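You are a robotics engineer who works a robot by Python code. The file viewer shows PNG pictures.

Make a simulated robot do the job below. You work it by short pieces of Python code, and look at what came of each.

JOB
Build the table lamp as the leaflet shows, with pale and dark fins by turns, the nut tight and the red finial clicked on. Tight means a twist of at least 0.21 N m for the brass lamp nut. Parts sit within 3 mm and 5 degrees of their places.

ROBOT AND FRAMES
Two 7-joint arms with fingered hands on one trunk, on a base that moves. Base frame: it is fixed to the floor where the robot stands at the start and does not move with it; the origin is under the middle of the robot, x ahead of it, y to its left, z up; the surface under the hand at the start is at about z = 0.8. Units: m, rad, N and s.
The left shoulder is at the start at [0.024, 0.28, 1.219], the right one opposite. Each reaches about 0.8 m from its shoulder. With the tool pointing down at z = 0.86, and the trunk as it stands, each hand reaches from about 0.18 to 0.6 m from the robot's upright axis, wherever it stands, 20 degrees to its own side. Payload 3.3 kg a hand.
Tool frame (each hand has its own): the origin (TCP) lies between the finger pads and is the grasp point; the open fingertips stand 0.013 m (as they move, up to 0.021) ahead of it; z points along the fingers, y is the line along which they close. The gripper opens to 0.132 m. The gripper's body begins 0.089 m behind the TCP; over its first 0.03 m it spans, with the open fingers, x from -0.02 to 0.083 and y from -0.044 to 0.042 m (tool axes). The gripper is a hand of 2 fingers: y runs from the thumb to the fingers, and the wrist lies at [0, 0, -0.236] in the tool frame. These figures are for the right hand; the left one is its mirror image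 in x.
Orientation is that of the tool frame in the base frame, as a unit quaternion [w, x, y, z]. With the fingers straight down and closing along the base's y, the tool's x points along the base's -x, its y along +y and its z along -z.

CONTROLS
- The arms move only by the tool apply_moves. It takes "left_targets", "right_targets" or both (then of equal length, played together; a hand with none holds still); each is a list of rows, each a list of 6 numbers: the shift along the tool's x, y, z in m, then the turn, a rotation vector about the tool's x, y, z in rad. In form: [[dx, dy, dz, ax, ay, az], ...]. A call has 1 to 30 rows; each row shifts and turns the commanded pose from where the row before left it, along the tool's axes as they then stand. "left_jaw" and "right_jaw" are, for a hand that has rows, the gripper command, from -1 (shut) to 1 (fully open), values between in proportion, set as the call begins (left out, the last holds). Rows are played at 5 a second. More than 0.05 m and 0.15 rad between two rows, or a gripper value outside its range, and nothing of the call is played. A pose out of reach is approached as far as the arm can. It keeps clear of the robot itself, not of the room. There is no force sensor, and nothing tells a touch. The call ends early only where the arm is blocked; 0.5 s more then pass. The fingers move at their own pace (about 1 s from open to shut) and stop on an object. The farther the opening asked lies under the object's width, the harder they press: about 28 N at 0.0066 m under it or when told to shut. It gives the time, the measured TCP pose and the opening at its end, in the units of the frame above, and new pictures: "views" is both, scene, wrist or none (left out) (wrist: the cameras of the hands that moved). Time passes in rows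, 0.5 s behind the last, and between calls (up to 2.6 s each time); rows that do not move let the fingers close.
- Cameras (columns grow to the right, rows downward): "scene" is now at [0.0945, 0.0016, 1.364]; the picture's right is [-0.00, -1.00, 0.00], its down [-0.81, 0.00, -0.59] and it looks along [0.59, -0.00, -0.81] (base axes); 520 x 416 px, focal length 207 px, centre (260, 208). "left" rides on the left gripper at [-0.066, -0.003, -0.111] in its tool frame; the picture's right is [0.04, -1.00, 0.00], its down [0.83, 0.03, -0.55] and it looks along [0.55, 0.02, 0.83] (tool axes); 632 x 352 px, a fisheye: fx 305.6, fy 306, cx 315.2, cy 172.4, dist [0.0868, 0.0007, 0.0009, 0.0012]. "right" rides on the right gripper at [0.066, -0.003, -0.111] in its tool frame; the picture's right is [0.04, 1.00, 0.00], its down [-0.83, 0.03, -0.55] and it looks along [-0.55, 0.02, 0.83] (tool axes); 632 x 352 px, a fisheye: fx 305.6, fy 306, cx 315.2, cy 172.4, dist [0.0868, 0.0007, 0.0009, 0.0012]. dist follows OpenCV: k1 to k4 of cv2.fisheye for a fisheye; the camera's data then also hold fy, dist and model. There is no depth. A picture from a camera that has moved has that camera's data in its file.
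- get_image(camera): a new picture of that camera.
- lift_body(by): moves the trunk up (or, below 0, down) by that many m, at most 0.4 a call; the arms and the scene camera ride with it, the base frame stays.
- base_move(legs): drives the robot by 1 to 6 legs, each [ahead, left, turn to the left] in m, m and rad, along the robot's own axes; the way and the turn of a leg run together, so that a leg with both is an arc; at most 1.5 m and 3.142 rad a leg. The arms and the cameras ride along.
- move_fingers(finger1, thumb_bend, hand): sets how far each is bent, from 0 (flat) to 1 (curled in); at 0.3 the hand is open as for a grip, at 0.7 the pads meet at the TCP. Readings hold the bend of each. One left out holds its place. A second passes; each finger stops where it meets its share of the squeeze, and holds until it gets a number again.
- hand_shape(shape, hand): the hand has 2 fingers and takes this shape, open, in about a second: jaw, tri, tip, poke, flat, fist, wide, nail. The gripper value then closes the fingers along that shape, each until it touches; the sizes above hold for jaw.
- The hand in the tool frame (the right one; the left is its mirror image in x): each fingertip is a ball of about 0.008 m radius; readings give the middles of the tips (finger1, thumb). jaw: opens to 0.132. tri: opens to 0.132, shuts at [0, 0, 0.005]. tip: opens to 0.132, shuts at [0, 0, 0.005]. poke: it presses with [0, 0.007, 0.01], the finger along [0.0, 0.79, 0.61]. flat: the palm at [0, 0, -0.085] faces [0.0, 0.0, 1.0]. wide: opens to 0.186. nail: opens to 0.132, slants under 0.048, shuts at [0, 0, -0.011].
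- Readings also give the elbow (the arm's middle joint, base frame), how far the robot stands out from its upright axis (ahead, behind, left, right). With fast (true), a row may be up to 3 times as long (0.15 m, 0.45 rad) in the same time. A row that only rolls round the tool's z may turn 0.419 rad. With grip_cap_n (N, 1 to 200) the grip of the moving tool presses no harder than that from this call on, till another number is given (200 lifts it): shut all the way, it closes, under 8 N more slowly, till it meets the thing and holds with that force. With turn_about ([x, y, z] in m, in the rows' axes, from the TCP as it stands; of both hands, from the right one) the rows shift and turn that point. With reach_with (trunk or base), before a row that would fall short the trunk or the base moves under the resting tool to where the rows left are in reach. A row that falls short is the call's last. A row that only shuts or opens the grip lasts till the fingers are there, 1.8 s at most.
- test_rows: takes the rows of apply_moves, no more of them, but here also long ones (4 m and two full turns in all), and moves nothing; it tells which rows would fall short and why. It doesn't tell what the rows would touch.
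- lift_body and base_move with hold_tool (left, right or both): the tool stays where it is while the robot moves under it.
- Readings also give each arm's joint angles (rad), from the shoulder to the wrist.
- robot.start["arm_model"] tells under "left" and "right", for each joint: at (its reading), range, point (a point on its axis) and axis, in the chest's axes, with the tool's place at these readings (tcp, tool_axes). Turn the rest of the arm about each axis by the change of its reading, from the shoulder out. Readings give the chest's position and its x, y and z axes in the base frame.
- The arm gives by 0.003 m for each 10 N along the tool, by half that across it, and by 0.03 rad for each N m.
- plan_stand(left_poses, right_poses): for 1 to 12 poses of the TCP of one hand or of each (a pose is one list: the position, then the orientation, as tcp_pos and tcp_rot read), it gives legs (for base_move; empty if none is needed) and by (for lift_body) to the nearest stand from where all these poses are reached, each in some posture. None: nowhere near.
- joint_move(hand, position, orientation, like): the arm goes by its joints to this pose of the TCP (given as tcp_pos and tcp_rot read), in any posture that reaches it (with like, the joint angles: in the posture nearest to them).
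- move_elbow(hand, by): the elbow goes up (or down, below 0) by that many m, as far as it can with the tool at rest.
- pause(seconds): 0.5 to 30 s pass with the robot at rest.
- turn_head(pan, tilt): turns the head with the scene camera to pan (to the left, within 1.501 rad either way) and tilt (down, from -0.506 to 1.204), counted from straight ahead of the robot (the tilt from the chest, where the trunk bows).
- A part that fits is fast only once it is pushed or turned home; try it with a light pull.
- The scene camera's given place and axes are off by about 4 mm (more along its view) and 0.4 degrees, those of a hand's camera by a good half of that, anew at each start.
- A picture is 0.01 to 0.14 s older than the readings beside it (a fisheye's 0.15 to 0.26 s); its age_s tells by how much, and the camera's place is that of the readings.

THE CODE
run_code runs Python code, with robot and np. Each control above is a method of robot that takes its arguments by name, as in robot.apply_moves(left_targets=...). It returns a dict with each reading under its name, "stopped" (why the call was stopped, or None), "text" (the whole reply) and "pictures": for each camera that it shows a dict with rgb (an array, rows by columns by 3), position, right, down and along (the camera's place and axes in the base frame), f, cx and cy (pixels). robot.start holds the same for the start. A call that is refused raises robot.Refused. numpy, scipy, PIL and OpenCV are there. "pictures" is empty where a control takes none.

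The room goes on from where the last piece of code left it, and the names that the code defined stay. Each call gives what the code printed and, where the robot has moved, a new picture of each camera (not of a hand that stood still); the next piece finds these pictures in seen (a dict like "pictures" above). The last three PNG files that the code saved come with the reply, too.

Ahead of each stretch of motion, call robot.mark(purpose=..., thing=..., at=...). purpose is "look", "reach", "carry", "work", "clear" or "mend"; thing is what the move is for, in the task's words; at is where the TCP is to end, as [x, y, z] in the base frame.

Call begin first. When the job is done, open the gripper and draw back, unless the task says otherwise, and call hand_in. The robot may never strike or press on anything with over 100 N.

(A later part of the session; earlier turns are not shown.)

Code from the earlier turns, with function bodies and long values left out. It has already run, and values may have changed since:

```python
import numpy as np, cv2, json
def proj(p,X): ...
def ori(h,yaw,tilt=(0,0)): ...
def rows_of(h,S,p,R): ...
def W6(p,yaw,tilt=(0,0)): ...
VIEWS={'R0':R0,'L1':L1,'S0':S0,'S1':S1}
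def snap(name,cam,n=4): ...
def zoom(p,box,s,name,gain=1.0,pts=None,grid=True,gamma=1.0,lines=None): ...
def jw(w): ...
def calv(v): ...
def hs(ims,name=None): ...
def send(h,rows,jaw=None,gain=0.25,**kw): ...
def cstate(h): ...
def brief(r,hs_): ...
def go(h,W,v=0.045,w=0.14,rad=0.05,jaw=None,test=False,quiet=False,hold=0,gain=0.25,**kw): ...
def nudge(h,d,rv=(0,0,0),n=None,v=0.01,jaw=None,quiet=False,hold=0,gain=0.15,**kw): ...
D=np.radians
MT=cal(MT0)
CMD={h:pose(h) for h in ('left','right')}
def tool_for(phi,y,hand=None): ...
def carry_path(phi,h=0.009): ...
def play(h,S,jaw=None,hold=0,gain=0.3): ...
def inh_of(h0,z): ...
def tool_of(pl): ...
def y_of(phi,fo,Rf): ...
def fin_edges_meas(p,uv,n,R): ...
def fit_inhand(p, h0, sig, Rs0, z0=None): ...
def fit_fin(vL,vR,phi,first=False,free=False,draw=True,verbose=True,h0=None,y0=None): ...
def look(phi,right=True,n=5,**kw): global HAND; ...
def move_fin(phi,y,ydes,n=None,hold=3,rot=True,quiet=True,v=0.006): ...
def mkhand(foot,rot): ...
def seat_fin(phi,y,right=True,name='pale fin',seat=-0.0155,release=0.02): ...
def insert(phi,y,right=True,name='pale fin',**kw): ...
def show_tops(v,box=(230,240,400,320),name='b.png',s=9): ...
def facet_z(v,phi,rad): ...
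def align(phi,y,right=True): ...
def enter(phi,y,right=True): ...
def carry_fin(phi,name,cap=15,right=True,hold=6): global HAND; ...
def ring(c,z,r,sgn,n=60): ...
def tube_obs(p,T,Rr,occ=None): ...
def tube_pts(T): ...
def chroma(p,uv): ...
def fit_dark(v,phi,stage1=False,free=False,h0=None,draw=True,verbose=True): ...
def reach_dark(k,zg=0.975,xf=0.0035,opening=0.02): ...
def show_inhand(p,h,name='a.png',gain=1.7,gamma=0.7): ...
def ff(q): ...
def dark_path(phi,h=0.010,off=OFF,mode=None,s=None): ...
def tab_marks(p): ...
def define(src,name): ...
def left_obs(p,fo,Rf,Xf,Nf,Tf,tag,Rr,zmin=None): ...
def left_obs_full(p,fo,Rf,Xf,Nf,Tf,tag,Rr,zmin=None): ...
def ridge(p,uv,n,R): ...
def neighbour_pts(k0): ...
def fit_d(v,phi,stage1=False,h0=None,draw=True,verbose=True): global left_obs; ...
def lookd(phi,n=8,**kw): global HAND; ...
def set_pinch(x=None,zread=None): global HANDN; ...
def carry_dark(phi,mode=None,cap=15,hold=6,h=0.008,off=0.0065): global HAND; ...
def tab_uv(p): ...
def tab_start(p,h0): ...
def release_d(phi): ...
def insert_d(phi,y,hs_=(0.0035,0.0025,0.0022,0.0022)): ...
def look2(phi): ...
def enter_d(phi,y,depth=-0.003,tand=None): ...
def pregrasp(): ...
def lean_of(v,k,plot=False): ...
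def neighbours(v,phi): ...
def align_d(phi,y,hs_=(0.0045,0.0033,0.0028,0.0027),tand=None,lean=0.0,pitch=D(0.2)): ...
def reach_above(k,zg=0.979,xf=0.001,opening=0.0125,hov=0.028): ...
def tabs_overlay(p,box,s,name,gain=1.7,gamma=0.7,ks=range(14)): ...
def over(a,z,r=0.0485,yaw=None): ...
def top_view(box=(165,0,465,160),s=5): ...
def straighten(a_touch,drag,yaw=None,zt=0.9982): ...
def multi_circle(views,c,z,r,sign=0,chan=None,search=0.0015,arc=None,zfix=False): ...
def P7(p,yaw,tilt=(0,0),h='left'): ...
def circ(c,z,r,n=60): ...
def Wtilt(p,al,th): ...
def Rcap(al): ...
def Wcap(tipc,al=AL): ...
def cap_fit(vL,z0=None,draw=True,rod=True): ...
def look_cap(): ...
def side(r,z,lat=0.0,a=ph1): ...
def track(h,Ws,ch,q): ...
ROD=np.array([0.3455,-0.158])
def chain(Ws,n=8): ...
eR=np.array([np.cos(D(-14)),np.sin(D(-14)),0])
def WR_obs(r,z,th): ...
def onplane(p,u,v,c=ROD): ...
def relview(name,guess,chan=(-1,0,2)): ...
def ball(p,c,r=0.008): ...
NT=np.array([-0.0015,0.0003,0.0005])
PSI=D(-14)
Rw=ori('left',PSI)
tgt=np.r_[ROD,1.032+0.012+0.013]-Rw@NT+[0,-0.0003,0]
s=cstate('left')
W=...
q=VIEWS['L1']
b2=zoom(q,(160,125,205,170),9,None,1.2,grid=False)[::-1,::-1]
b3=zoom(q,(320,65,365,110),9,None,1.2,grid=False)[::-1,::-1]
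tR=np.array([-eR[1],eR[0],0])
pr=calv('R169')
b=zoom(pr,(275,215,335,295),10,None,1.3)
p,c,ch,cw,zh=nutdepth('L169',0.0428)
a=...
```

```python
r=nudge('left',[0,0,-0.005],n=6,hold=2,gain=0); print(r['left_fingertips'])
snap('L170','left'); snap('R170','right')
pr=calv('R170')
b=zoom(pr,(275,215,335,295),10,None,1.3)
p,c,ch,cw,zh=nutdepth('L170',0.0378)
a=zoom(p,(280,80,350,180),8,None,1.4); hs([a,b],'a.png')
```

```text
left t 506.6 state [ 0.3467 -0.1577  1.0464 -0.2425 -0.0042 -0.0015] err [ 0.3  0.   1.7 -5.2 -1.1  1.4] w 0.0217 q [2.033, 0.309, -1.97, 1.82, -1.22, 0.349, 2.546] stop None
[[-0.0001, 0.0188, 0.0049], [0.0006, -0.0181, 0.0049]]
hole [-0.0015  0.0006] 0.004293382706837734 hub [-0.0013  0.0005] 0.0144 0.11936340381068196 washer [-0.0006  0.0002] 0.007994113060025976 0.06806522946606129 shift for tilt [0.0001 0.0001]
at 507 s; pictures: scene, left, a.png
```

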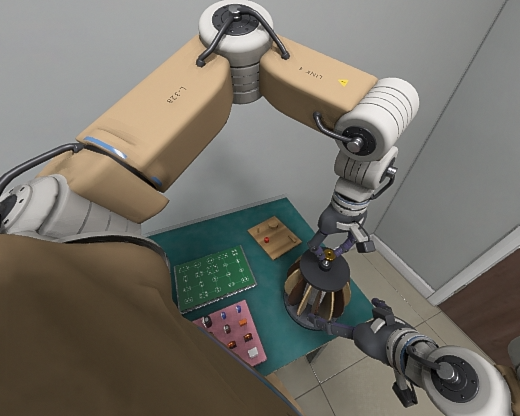

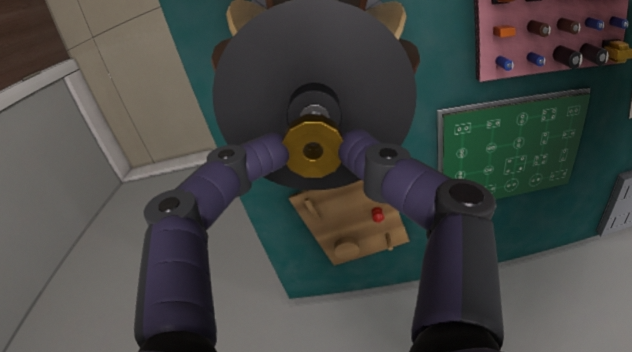

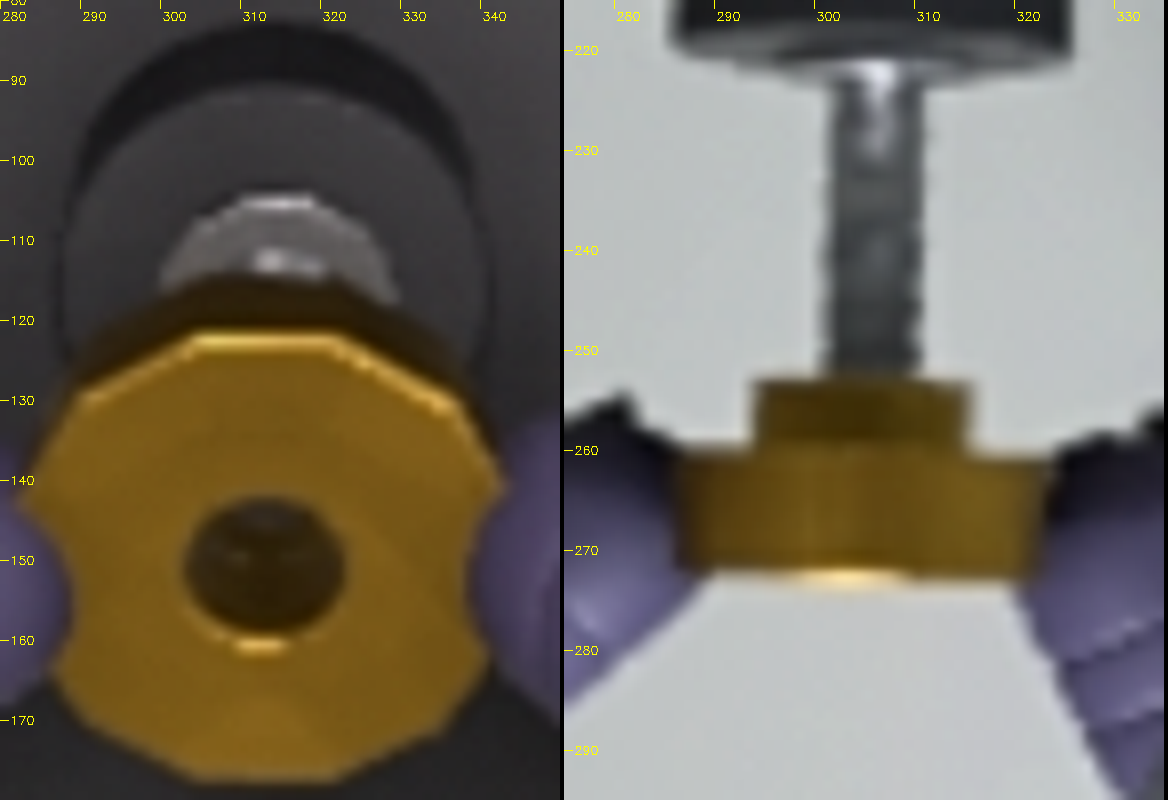

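```python
define('''
def nutR(name,show=None):
    # the nut's collar in the right camera: lower edge v, centre u, and height of its underside over the hub
    p=VIEWS[name]; im=p['rgb'].astype(float); y=im[...,0]-im[...,2]
    col=y[205:300,297:315].mean(1); vs=np.where(col>18)[0]; 
    prof=lambda u0,u1: y[205:300,u0:u1].mean(1)
    out=[]
    for u0,u1 in ((296,300),(311,314)):
        c=prof(u0,u1); i=np.where(c>20)[0][0]; lo=c[i-3]; hi=c[i+2]; th=(lo+hi)/2; j=i-3
        while c[j+1]<th: j+=1
        out.append(205+j+0.5+(th-c[j])/(c[j+1]-c[j]))
    vb=np.mean(out); row=y[int(vb)+2:int(vb)+5,285:326].mean(0); th=np.median(row[13:28])/2; k=np.where(row>th)[0]
    ul=285+k[0]-0.5+(th-row[k[0]-1])/(row[k[0]]-row[k[0]-1]); ur=285+k[-1]+0.5+(row[k[-1]]-th)/(row[k[-1]]-row[min(k[-1]+1,40)]+1e-9)
    print('nut bottom v %.2f (%.2f %.2f) u %.2f  over hub %.1f mm'%(vb,out[0],out[1],(ul+ur)/2,(vb-219.5)*0.735)); return vb,(ul+ur)/2
''','nutR')
for k in ('R168','R169','R170'): nutR(k)
r=nudge('left',0.0003*tR+[0,0,-0.004],n=5,hold=2,gain=0); print(r['left_fingertips'])
snap('L171','left'); snap('R171','right'); nutR('R171')
b=zoom(calv('R171'),(275,215,335,295),10,None,1.3)
a=zoom(calv('L171'),(280,80,350,180),8,None,1.4); hs([a,b],'a.png')
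```

```text
nut bottom v 270.75 (270.62 270.87) u 304.56  over hub 37.7 mm
nut bottom v 259.87 (259.68 260.06) u 305.67  over hub 29.7 mm
nut bottom v 253.25 (253.16 253.33) u 304.85  over hub 24.8 mm
left t 508.1 state [ 0.3484 -0.1567  1.0416 -0.2425 -0.0042 -0.0015] err [ 2.   0.7  0.9 -5.2 -1.1  1.4] w 0.0217 q [2.025, 0.314, -1.972, 1.829, -1.216, 0.339, 2.55] stop None
[[-0.0001, 0.0188, 0.0049], [0.0006, -0.0181, 0.0049]]
nut bottom v 249.06 (249.03 249.08) u 306.67  over hub 21.7 mm
at 508 s; pictures: scene, left, a.png
```

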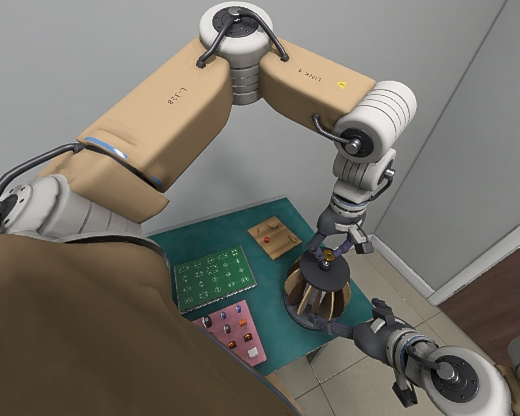

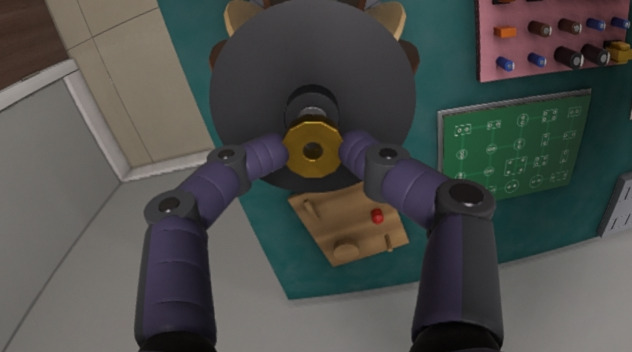

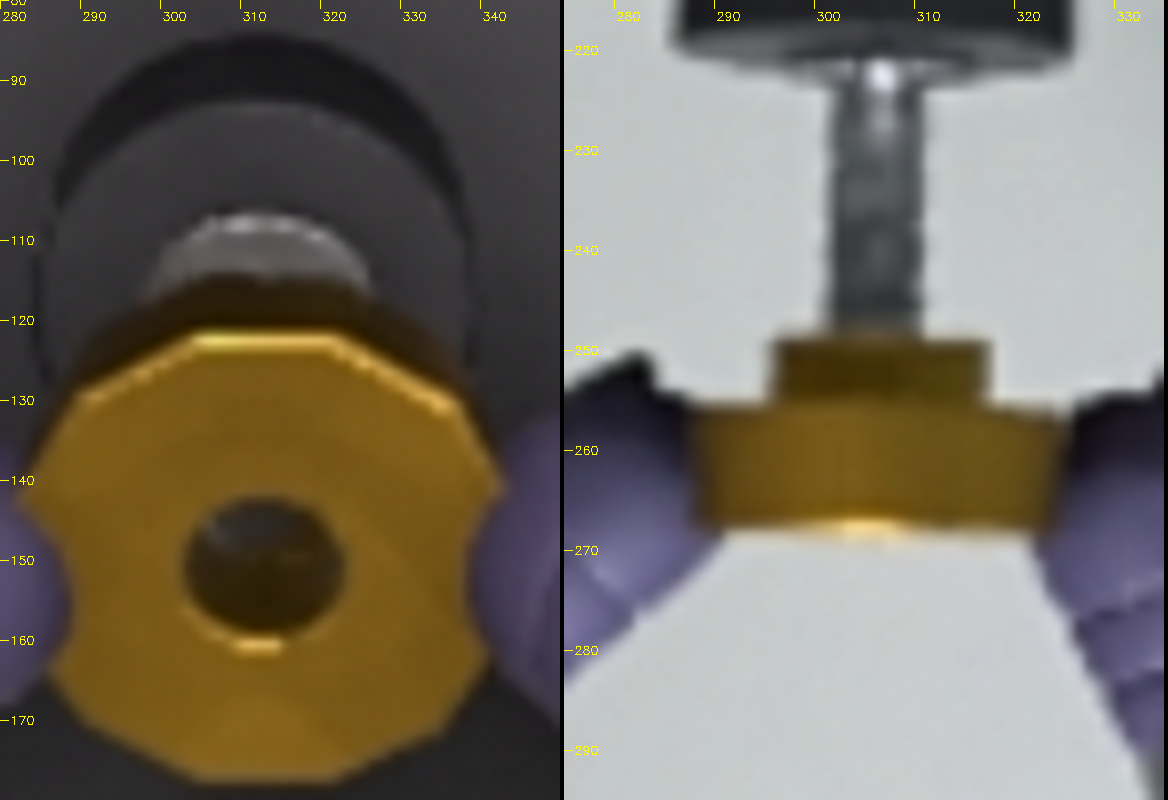

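```python
r=nudge('left',-0.0002*tR+[0,0,-0.003],n=4,hold=2,gain=0); print(r['left_fingertips'])
snap('L172','left'); snap('R172','right'); nutR('R172')
b=zoom(calv('R172'),(275,215,335,295),10,None,1.3)
a=zoom(calv('L172'),(280,80,350,180),8,None,1.4); hs([a,b],'a.png')
```

```text
left t 509.5 state [ 0.3468 -0.1566  1.0388 -0.2425 -0.0042 -0.0015] err [ 0.4  1.   1.1 -5.2 -1.1  1.4] w 0.0218 q [2.016, 0.311, -1.974, 1.824, -1.213, 0.332, 2.548] stop None
[[-0.0001, 0.0188, 0.0049], [0.0006, -0.0181, 0.0049]]
nut bottom v 244.02 (244.00 244.03) u 306.80  over hub 18.0 mm
at 510 s; pictures: scene, left, a.png
```

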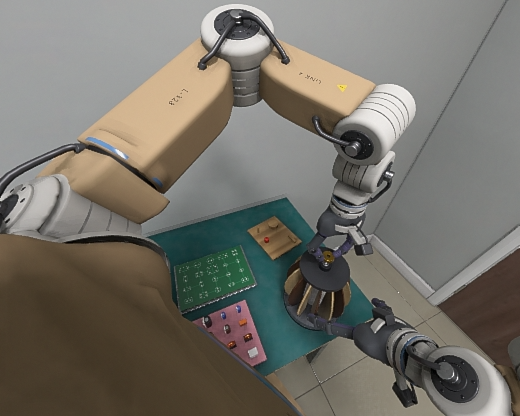

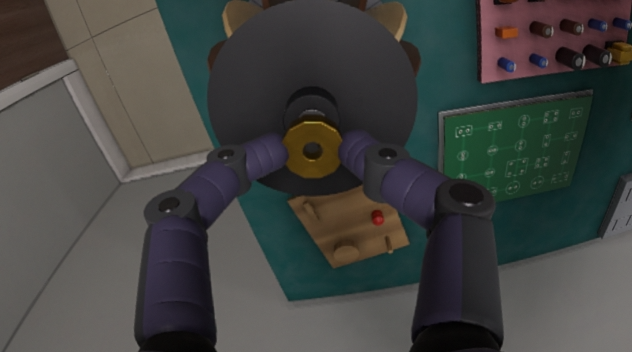

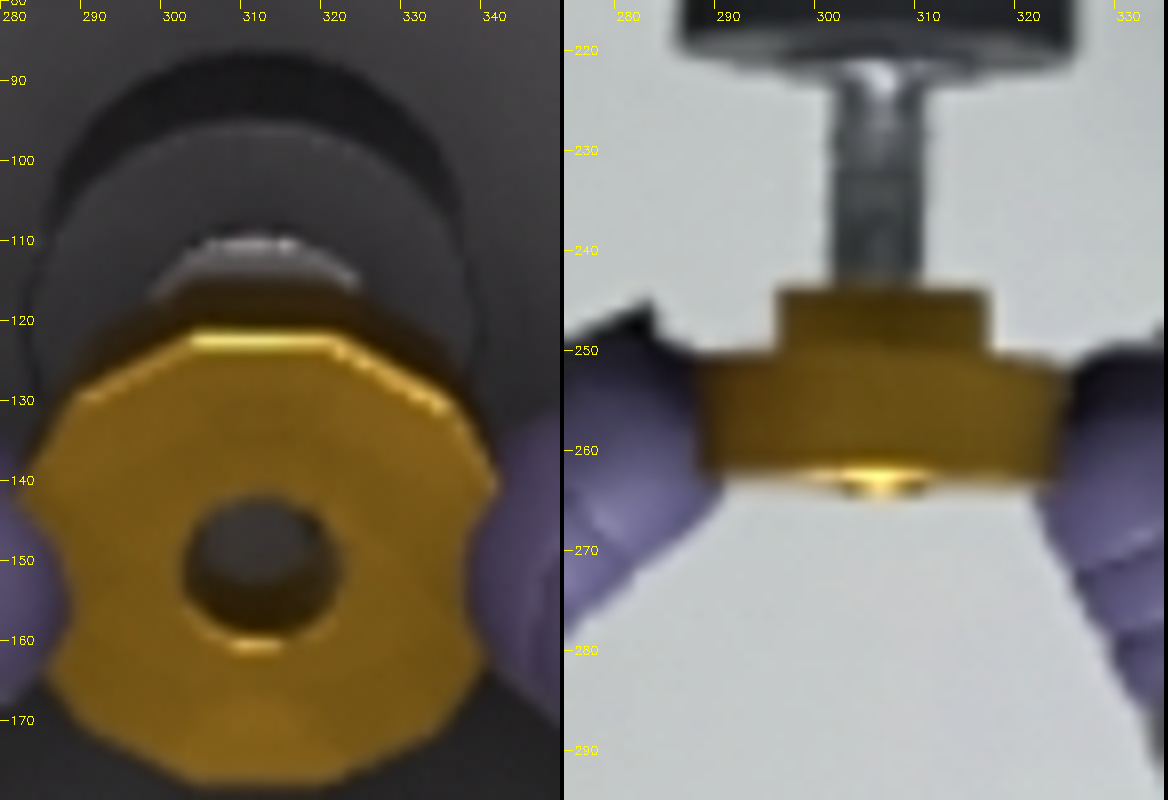

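```python
r=nudge('left',-0.0004*tR+[0,0,-0.008],n=9,hold=2,gain=0); print(r['left_fingertips'])
snap('L173','left'); snap('R173','right'); nutR('R173')
b=zoom(calv('R173'),(275,205,335,285),10,None,1.3)
a=zoom(calv('L173'),(280,85,350,185),8,None,1.4); hs([a,b],'a.png')
```

```text
left t 511.8 state [ 0.3463 -0.1567  1.0303 -0.2425 -0.0042 -0.0015] err [ 0.   1.3  0.6 -5.2 -1.1  1.4] w 0.0217 q [1.995, 0.307, -1.981, 1.824, -1.204, 0.307, 2.553] stop None
[[-0.0001, 0.0188, 0.0049], [0.0006, -0.0181, 0.0049]]
nut bottom v 230.87 (230.90 230.83) u 306.22  over hub 8.4 mm
at 512 s; pictures: scene, left, a.png
```

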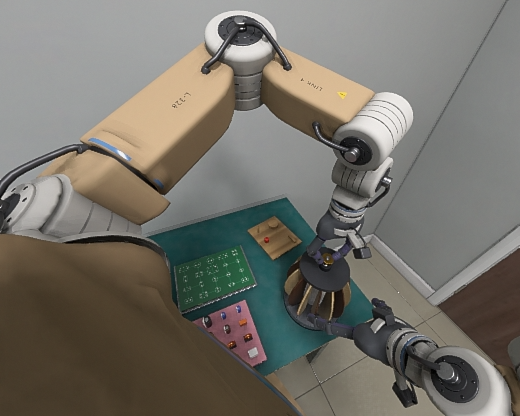

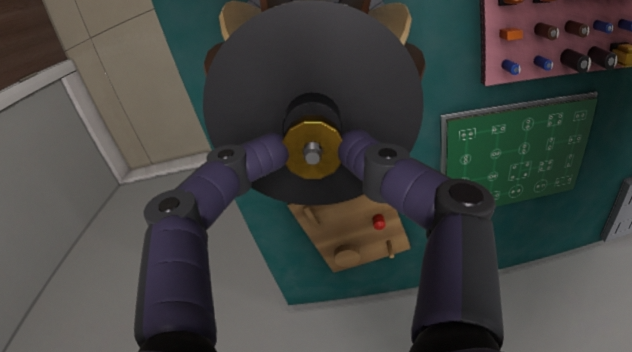

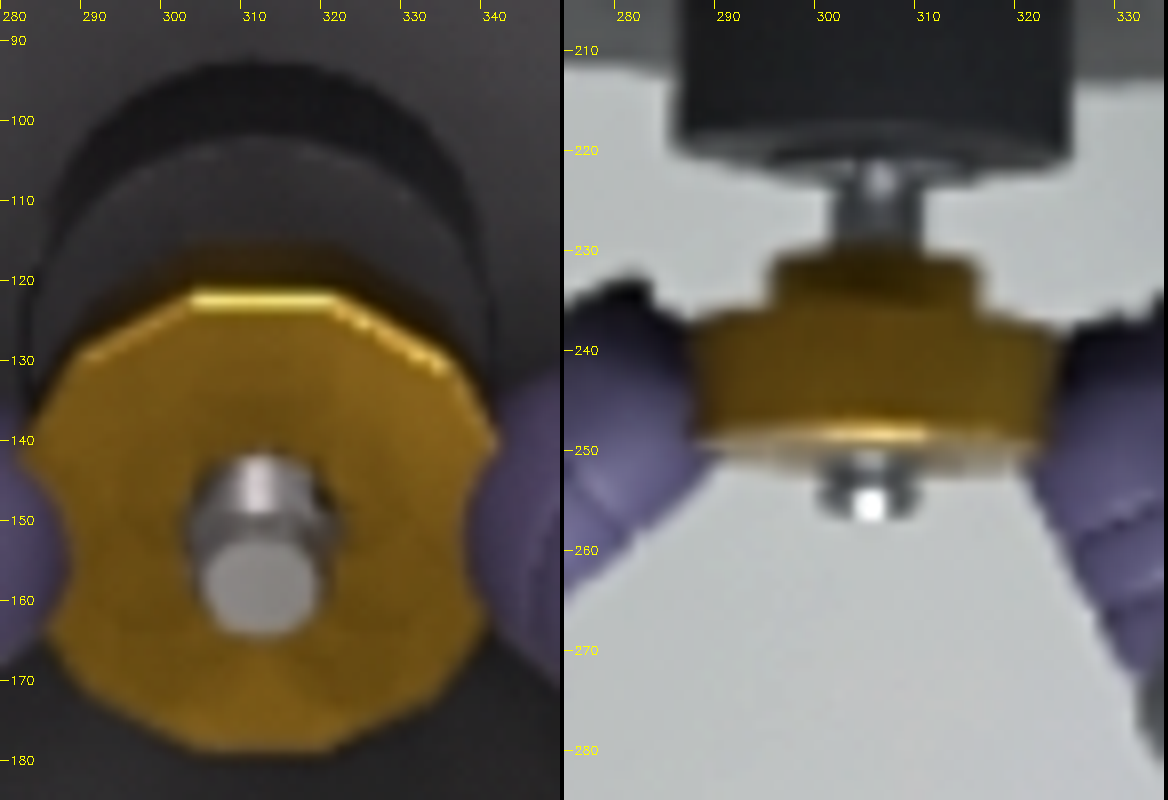

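```python
r=nudge('left',0.0007*eR+[0,0,-0.003],n=4,hold=2,gain=0); print(r['left_fingertips'])
snap('L174','left'); snap('R174','right'); nutR('R174')
b=zoom(calv('R174'),(275,205,335,285),10,None,1.3)
a=zoom(calv('L174'),(280,85,350,185),8,None,1.4); hs([a,b],'a.png')
```

```text
left t 513.1 state [ 0.3465 -0.1585  1.028  -0.2425 -0.0042 -0.0015] err [-0.5 -0.3  1.3 -5.2 -1.1  1.4] w 0.0215 q [1.99, 0.311, -1.984, 1.822, -1.203, 0.302, 2.546] stop None
[[-0.0001, 0.0188, 0.0049], [0.0006, -0.0181, 0.0049]]
nut bottom v 229.11 (229.08 229.14) u 305.98  over hub 7.1 mm
at 513 s; pictures: scene, a.png
```

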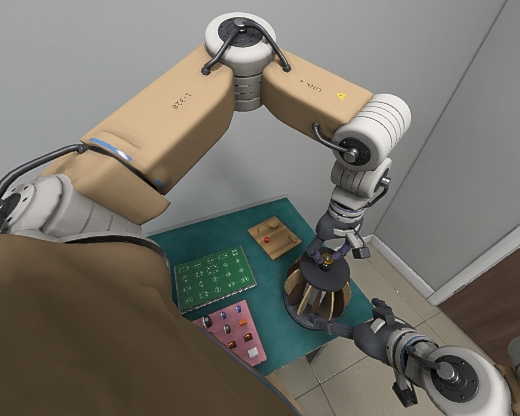

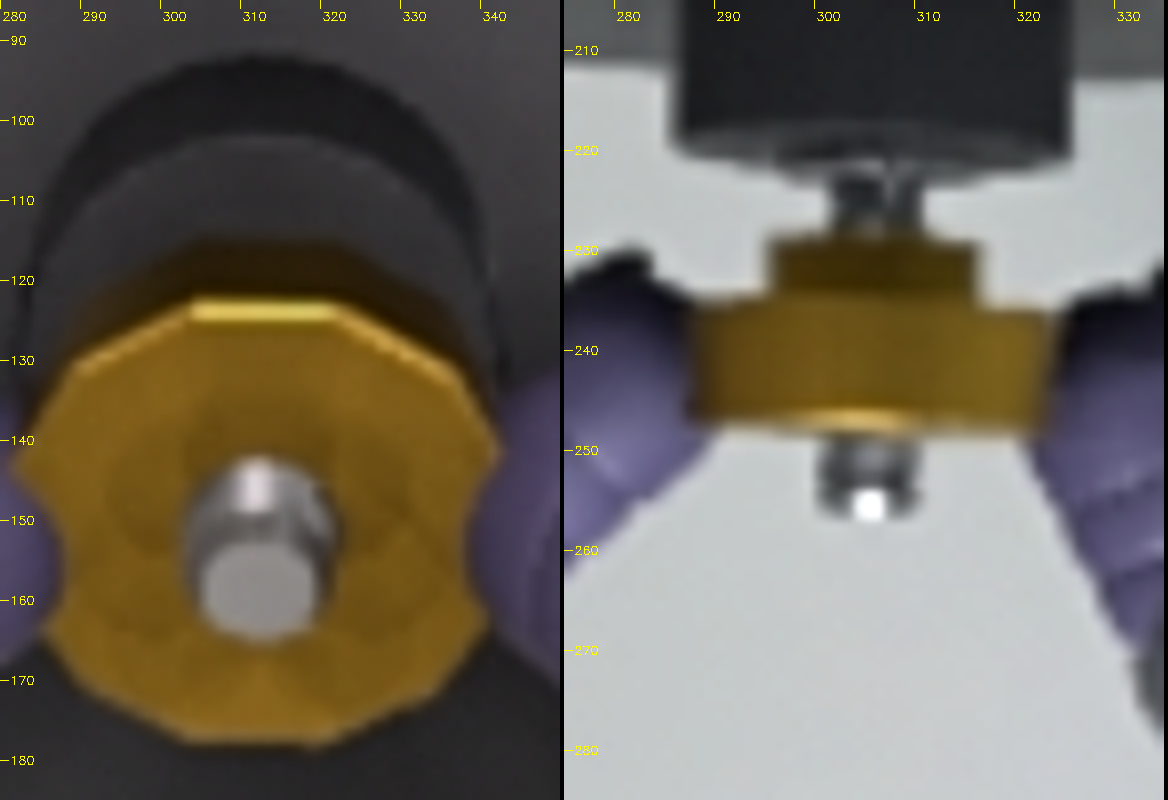

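```python
robot.mark(purpose='work',thing='screw the brass lamp nut down',at=[ROD[0],ROD[1],1.022])
RODC=np.array([0.3456,-0.1586]); NTX=np.array([-0.0012,0.0007,0.0])
define('''
def screw(dpsi,dz,step=0.14,hold=1,jaw=None,gain=0.0,nt=None,**kw):
    nt=NTX if nt is None else nt
    s=cstate('left'); n=int(np.ceil(abs(dpsi)/step)); rows=[]; p,R=CMD['left']; c0=(p+R@nt)[:2]; S=[]
    for i in range(1,n+1):
        f=i/n; psi=s[3]+dpsi*f; Rn=ori('left',psi,s[4:]); c=c0+(RODC-c0)*min(1,i/4)
        S.append(np.r_[c-(Rn@nt)[:2],s[2]+dz*f,psi,s[4:]])
    rows=rows_of('left',S,p,R)+[[0.0]*6]*hold; nc=int(np.ceil(len(rows)/30)); k=int(np.ceil(len(rows)/nc))
    for i in range(0,len(rows),k):
        YAW['left']=S[min(i+k,len(S))-1][3]; r=send('left',rows[i:i+k],jaw,gain,**kw)
        if r['stopped']: print(r['text']); break
    brief(r,['left']); print(np.degrees(cstate('left')[3]),r['left_fingertips']); return r
''','screw')
print(cstate('left'),(CMD['left'][0]+CMD['left'][1]@NTX))
r=screw(D(-90),-0.0006,hold=2)
snap('L175','left'); snap('R175','right')
b=zoom(calv('R175'),(275,205,335,285),10,None,1.3)
a=zoom(calv('L175'),(280,85,350,185),8,None,1.4); hs([a,b],'a.png')
```

```text
[ 0.347  -0.1582  1.0267 -0.2439  0.0009 -0.0004] [ 0.3456 -0.1586  1.0267]
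left t 516.0 state [ 0.3454 -0.1591  1.029  -1.8134  0.0003  0.0028] err [-0.6  0.8  2.9 -0.6  3.2  1.3] w 0.0211 q [2.108, 0.244, -2.182, 1.836, -0.99, 0.377, 1.033] stop None
-103.97372682804762 [[-0.0001, 0.0188, 0.0049], [0.0006, -0.0181, 0.0049]]
at 516 s; pictures: scene, left, a.png
```

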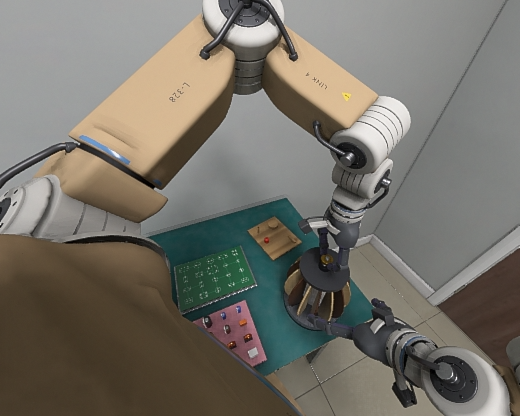

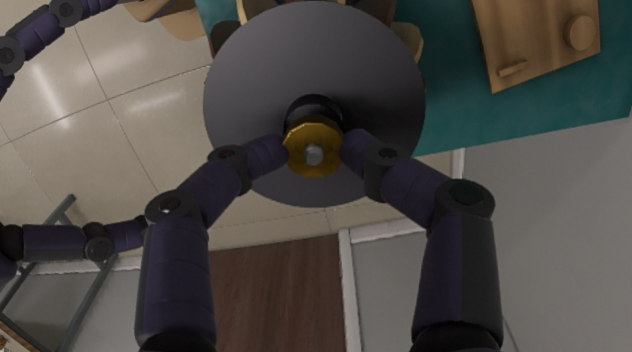

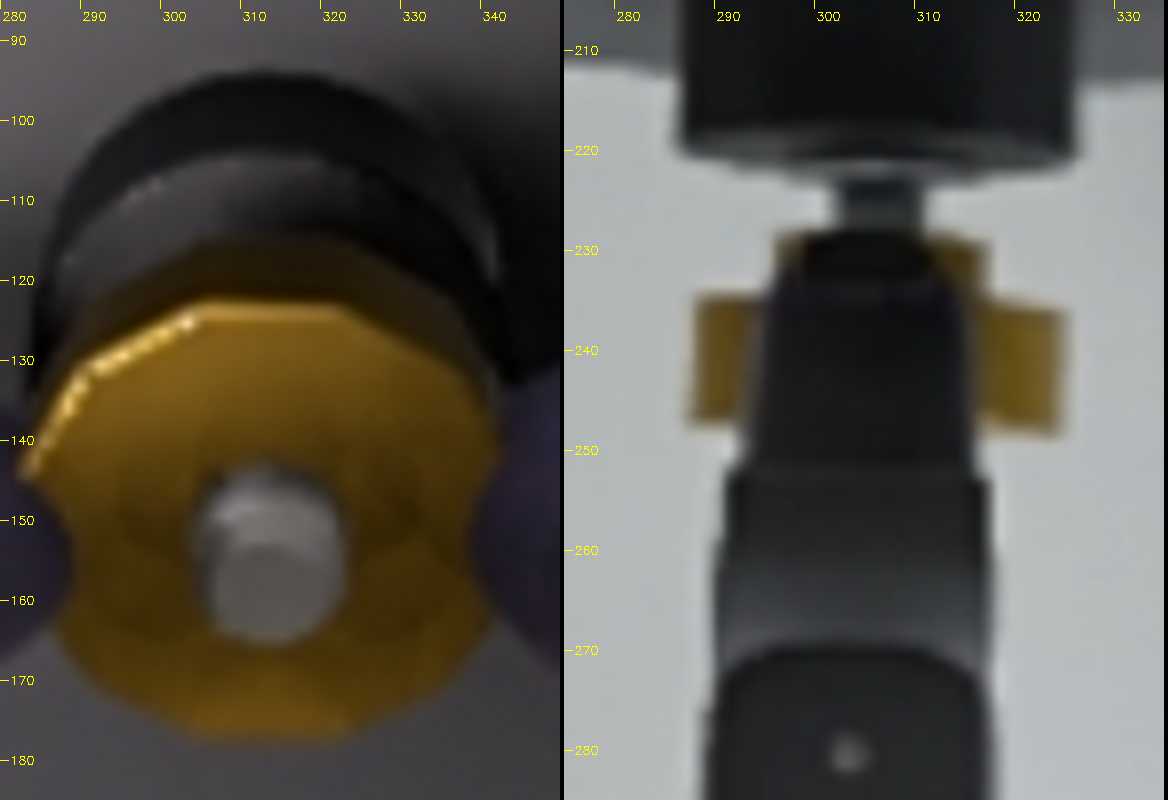

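```python
r=screw(D(-90),0.0,hold=2)
snap('L176','left'); snap('R176','right'); nutR('R176')
b=zoom(calv('R176'),(275,205,335,285),10,None,1.3)
a=zoom(calv('L176'),(280,85,350,185),8,None,1.4); hs([a,b],'a.png')
```

```text
left t 518.9 state [ 0.3445 -0.1588  1.0267 -3.3923  0.002  -0.0003] err [ 0.2  0.2  0.6  1.   0.1 -6.8] w 0.021 q [2.133, 0.227, -2.215, 1.85, -0.946, 0.384, -0.52] stop None
-193.9737268280476 [[-0.0001, 0.0188, 0.0049], [0.0001, -0.0185, 0.0047]]
nut bottom v 228.31 (228.53 228.09) u 306.44  over hub 6.5 mm
at 519 s; pictures: scene, left, a.png
```

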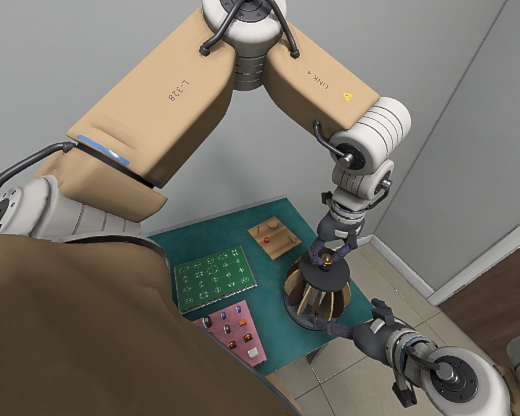

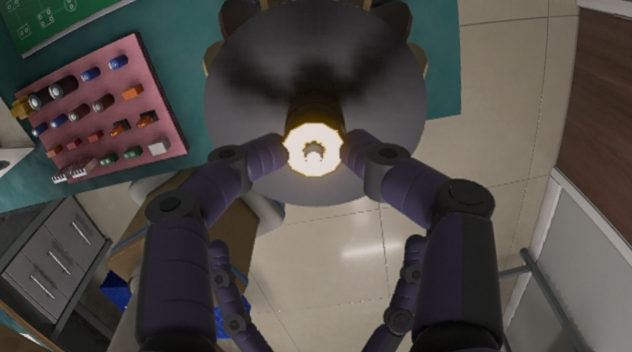

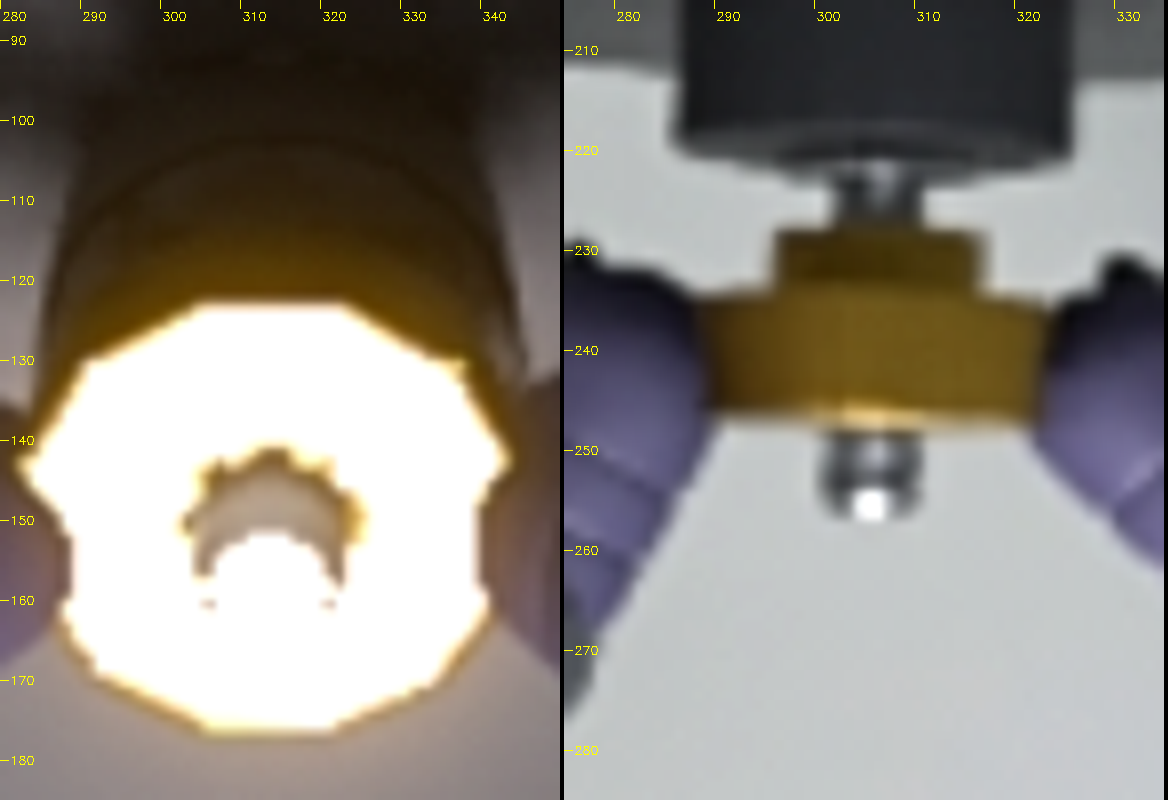

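```python
r=screw(D(-135),-0.0004,hold=1)
print(r['text'])
snap('L177','left'); snap('R177','right'); nutR('R177')
b=zoom(calv('R177'),(275,205,335,285),10,None,1.3)
a=zoom(calv('L177'),(280,85,350,185),8,None,1.4); hs([a,b],'a.png')
```

```text
left t 522.7 state [ 0.3471 -0.1562  1.0269 -5.7428  0.003  -0.0033] err [ 0.8  1.2  1.2  2.  -2.9 -1.1] w 0.0208 q [2.159, 0.215, -2.26, 1.861, -0.897, 0.396, -2.859] stop None
-328.9737268280477 [[-0.0001, 0.0188, 0.0049], [0.0003, -0.0173, 0.0033]]
time_s: 522.7
left_tcp_pos: [0.3471, -0.1562, 1.0269]
left_tcp_rot: [-0.001, 0.964, 0.267, 0.002]
left_gripper_width: 0.0208
left_shape: jaw
left_bend: [0.64, 0.64]
left_fingertips: [[-0.0001, 0.0188, 0.0049], [0.0003, -0.0173, 0.0033]]
left_joint angles: [2.159, 0.215, -2.26, 1.861, -0.897, 0.396, -2.859]
left_elbow: [0.4687, -0.0145, 1.4336]
right_tcp_pos: [0.2427, -0.1294, 0.9932]
right_tcp_rot: [0.342, 0.113, 0.932, -0.04]
right_gripper_width: 0.1319
right_shape: jaw
right_bend: [0.3, 0.3]
right_fingertips: [[0.0004, 0.0739, 0.0052], [0.0, -0.0747, 0.0042]]
right_joint angles: [1.655, 0.065, -1.909, 2.054, -0.728, -0.609, 0.719]
right_elbow: [-0.094, -0.2126, 1.3001]
left joints allow a turn about the tool's z of: [0.175, -5.934]
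trunk travel left (down, up): [-0.572, 0.189]
robot x, y, heading: [0.0862, 0.1674, -1.299]
stands out: [0.437, 0.294, 0.386, 0.342]
chest position: [0.0893, 0.156, 1.2905]
chest axes: [[0.2652, -0.9641, -0.0117], [0.9642, 0.2653, -0.0004], [0.0035, -0.0112, 0.9999]]
head pan, tilt: [0.848, 0.752]
nut bottom v 227.51 (227.67 227.36) u 306.36  over hub 5.9 mm
at 523 s; pictures: scene, left, a.png
```

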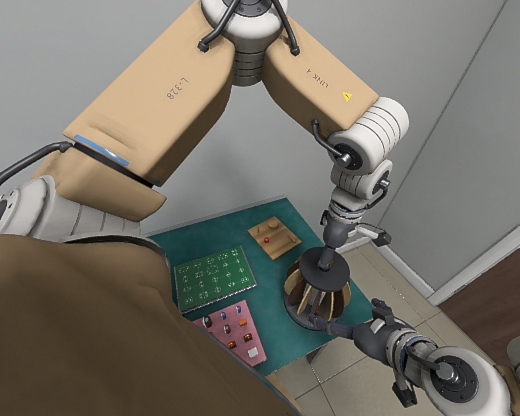

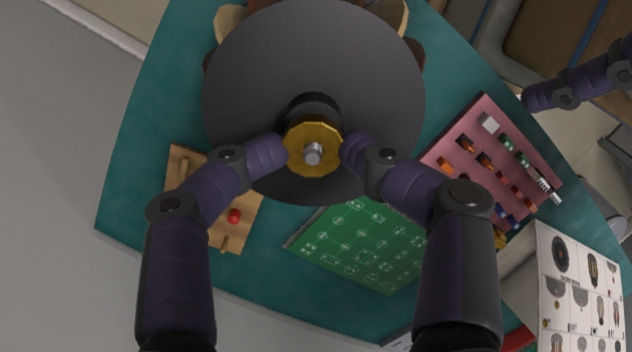

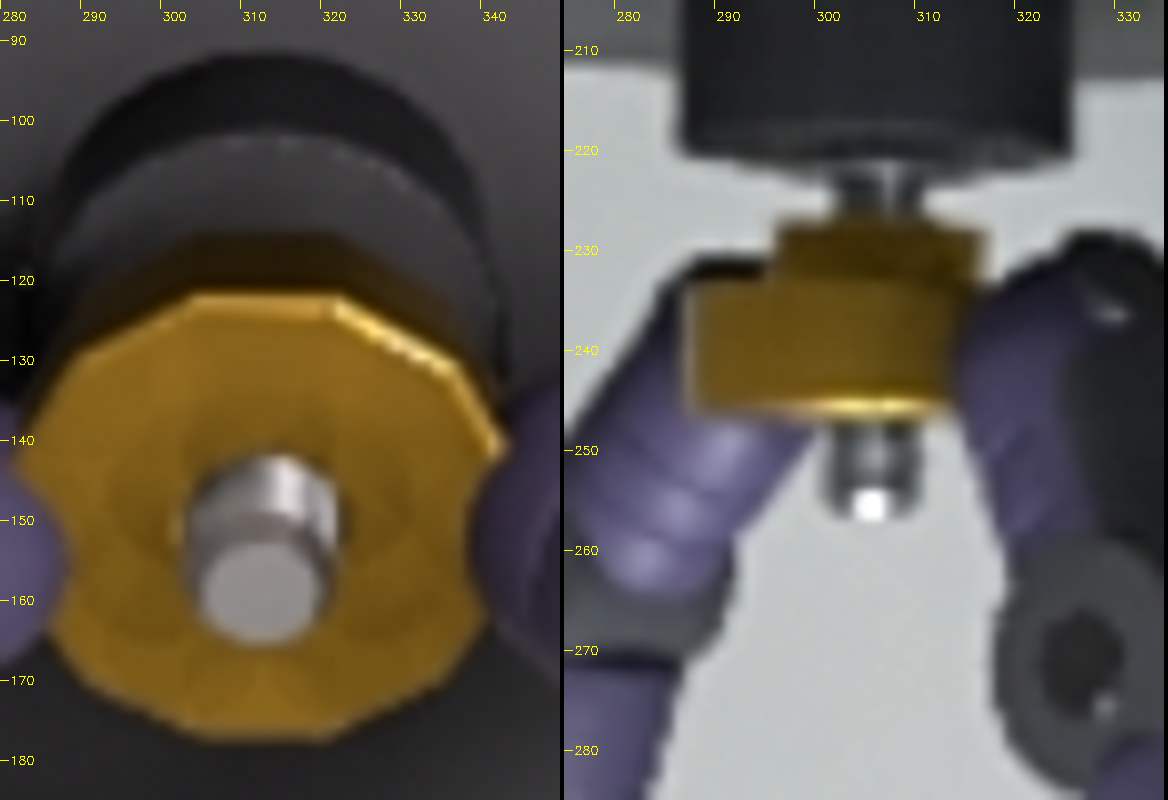

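```python
define('''
def roll(dpsi,dz=0.0,step=0.4,pre=(),hold=0,jaw=None,**kw):
    # pure roll rows about the tool's z (pointing down): yaw falls for a positive az
    n=int(np.ceil(abs(dpsi)/step+0.5)); w=np.ones(n); w[0]=w[-1]=0.7 if n>3 else 1; w/=w.sum()
    if abs(dpsi)*w.max()>0.415: n+=1; w=np.ones(n); w[0]=w[-1]=0.7; w/=w.sum()
    rows=list(pre)+[np.r_[0,0,-dz*x,0,0,-dpsi*x] for x in w]+[np.zeros(6)]*hold
    y0=YAW['left']; YAW['left']=y0+dpsi
    try: r=send('left',rows,jaw,0.0,**kw)
    except robot.Refused: YAW['left']=y0; raise
    brief(r,['left']); print(np.degrees(cstate('left')[3]),r['left_fingertips']); return r
''','roll')
s=cstate('left'); p,R=CMD['left']
pre=[np.zeros(6)]+[np.array(x) for x in rows_of('left',[np.r_[RODC,1.0258,s[3],0,0]],p,R)]
r=roll(D(330),0.0,pre=pre,hold=1,jaw=jw(0.043))
snap('L178','left'); snap('R178','right'); nutR('R178')
p=dict(MT); p['rgb']=VIEWS['L178']['rgb']
print(ring_in_tool('L178',[0,0,0.001],R0=0.0136,sign=0),poly_fit(p,[0,0],0.001,0.0134,sign=0))
b=zoom(calv('R178'),(265,205,345,285),8,None,1.3)
a=zoom(calv('L178'),(255,100,375,190),7,None,1.4); hs([a,b],'a.png')
```

```text
left t 527.6 state [ 0.3462 -0.1572  1.0268  0.02   -0.      0.002 ] err [ 0.6  1.4  1.  -0.   2.   2.1] w 0.0434 q [1.929, 0.325, -1.901, 1.805, -1.285, 0.269, 2.789] stop None
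1.0262731719523446 [[-0.0001, 0.0297, 0.0054], [0.0001, -0.0299, 0.0049]]
nut bottom v 227.79 (227.77 227.80) u 306.86  over hub 6.1 mm
(array([-0.0008, -0.0001, -0.0002]), 0.12652657233687897) (array([-0.0001, -0.0001]), np.float64(0.01360478662563888), np.float64(3.189781193288007), 0.0661114025986495)
at 528 s; pictures: scene, left, a.png
```

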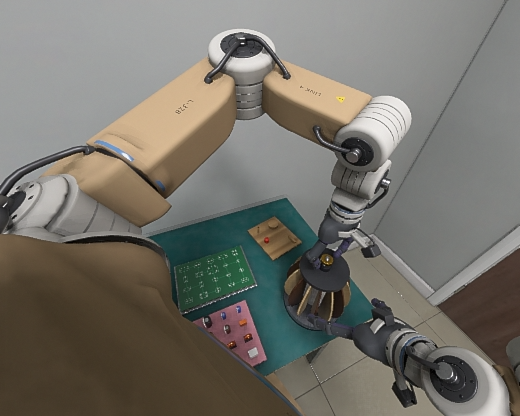

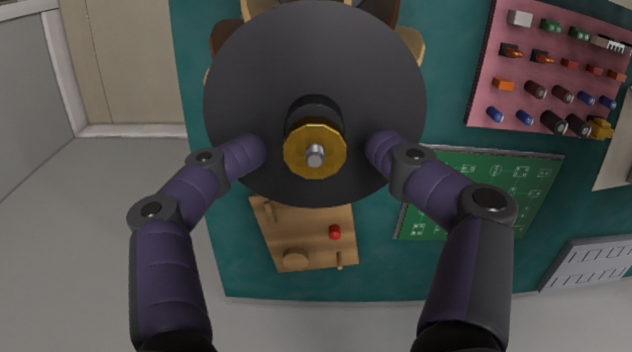

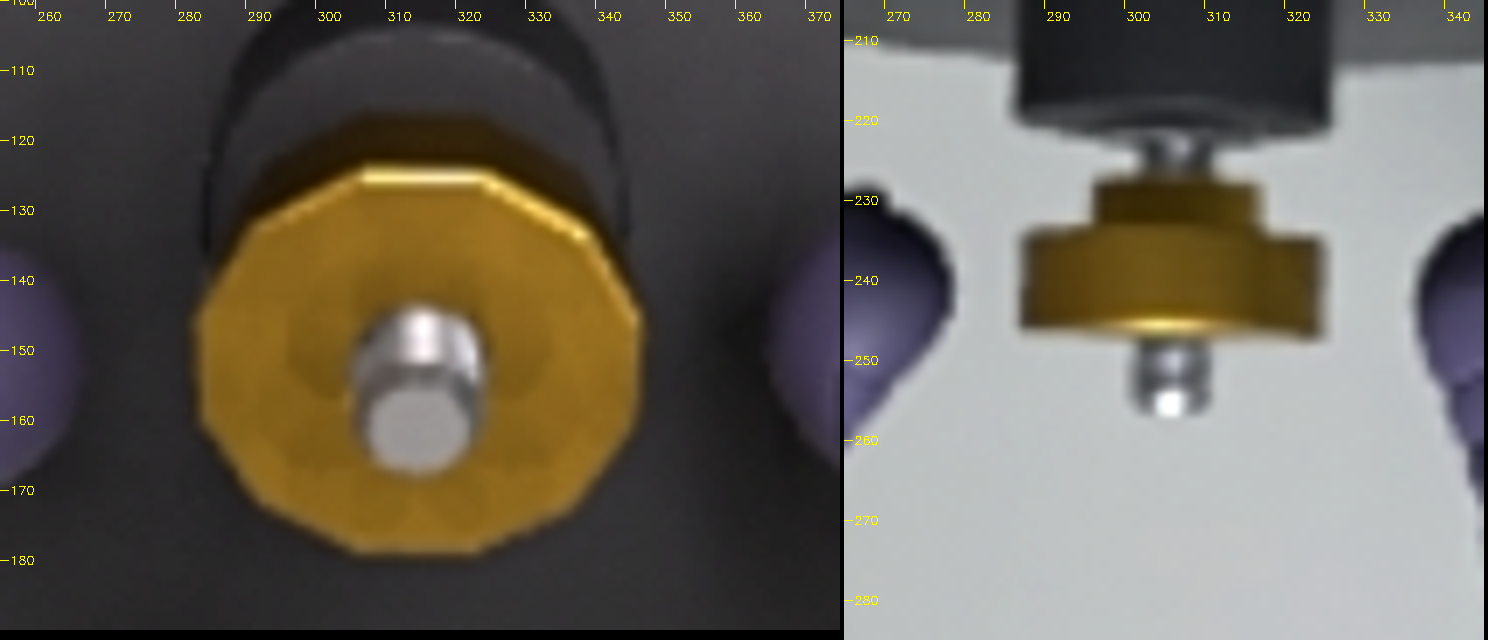

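```python
define('''
def look(k):
    snap('L%d'%k,'left'); snap('R%d'%k,'right')
    try: nutR('R%d'%k)
    except Exception as e: print('nutR',e)
    b=zoom(calv('R%d'%k),(265,205,345,285),8,None,1.3); a=zoom(calv('L%d'%k),(255,100,375,190),7,None,1.4); hs([a,b],'a.png')
''','look')
r=send('left',[np.r_[0,0,0.001,0,0,0],np.zeros(6)],-1,0.0,grip_cap_n=12); brief(r,['left']); print(r['left_fingertips'])
try: r=roll(D(-330),-0.0013,step=0.3,hold=1)
except robot.Refused as e: print(e)
look(179)
```

```text
left t 529.1 state [ 0.3461 -0.1578  1.0257  0.016  -0.      0.002 ] err [ 0.5  0.8  0.9 -0.   2.  -1.9] w 0.0243 q [1.923, 0.323, -1.904, 1.803, -1.281, 0.264, 2.784] stop None
[[-0.0006, 0.0197, 0.0044], [-0.0002, -0.0192, 0.0035]]
left t 533.7 state [ 0.3457 -0.1579  1.0253 -5.7466 -0.0035  0.0053] err [ 0.1  0.7  1.8 -3.5  5.2 -5. ] w 0.0229 q [2.154, 0.215, -2.264, 1.862, -0.888, 0.384, -2.857] stop None
-328.97372682804775 [[-0.0002, 0.0181, 0.0054], [-0.0002, -0.0192, 0.0035]]
nut bottom v 226.22 (226.16 226.28) u 306.40  over hub 4.9 mm
at 534 s; pictures: scene, left, a.png
```

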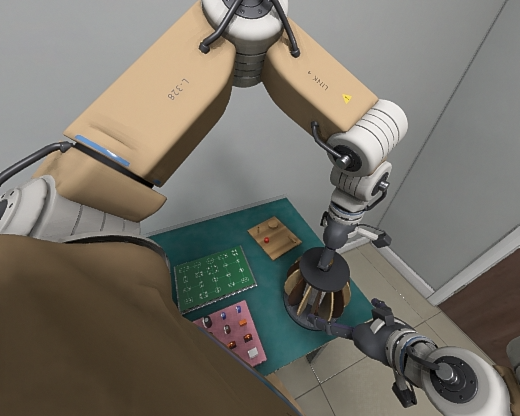

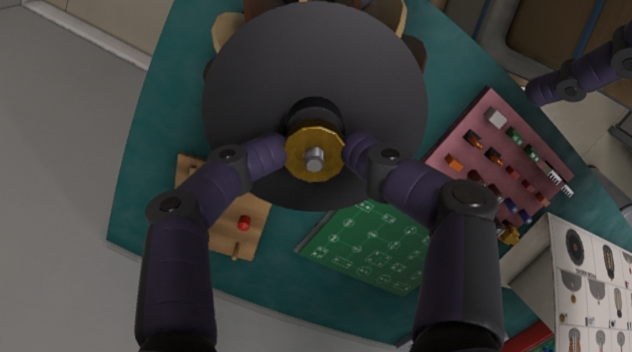

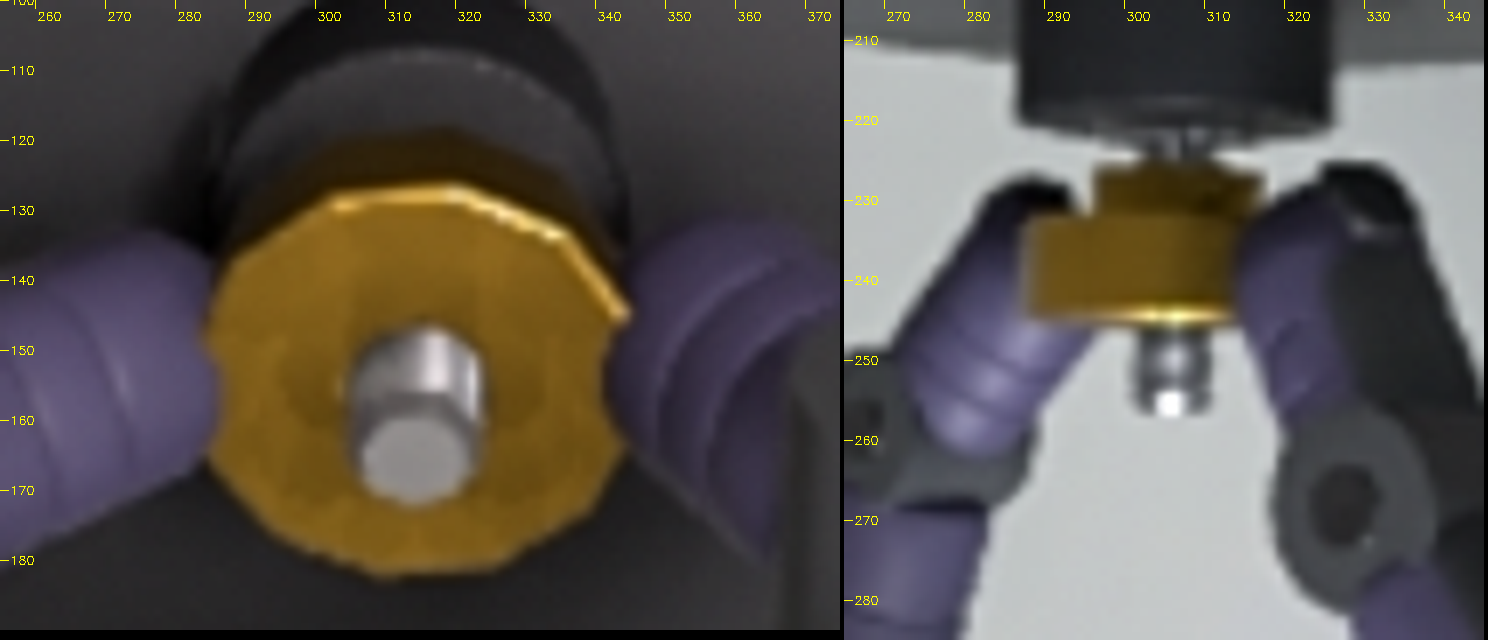

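```python
define('''
def back(deg=330,dz=0.0):
    return roll(D(deg),dz,pre=[np.zeros(6)]*2,hold=0,jaw=jw(0.043))
def stroke(deg=330,cap=12,step=0.3,hold=1):
    r=send('left',[np.zeros(6)],-1,0.0,grip_cap_n=cap); print('grip',r['left_gripper_width'],r['left_fingertips'])
    if not 0.019<r['left_gripper_width']<0.030: return r
    return roll(D(-deg),-0.00125*deg/360,step=step,hold=hold)
''','back')
r=back(333,0.0003); snap('R180a','right',2); nutR('R180a')
r=stroke(333); look(180)
```

```text
left t 538.7 state [ 0.3461 -0.1577  1.0244  0.074   0.0039  0.0041] err [0.5 0.9 0.6 3.9 4.1 3.8] w 0.0433 q [1.93, 0.319, -1.911, 1.798, -1.276, 0.274, 2.836] stop None
4.026273171952204 [[-0.0003, 0.0282, 0.005], [0.0002, -0.03, 0.0038]]
nut bottom v 225.93 (225.88 225.99) u 306.53  over hub 4.7 mm
grip 0.0244 [[-0.0004, 0.0194, 0.0047], [0.0005, -0.02, 0.004]]
left t 544.5 state [ 0.3463 -0.1568  1.0232 -5.7447 -0.0019 -0.0005] err [ 0.7  1.8  0.6 -1.9 -0.5 -3. ] w 0.0224 q [2.152, 0.211, -2.264, 1.855, -0.894, 0.387, -2.859] stop None
-328.97372682804786 [[-0.0003, 0.0177, 0.0054], [0.0004, -0.019, 0.0038]]
nut bottom v 224.27 (224.17 224.37) u 306.32  over hub 3.5 mm
at 545 s; pictures: scene, a.png
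```

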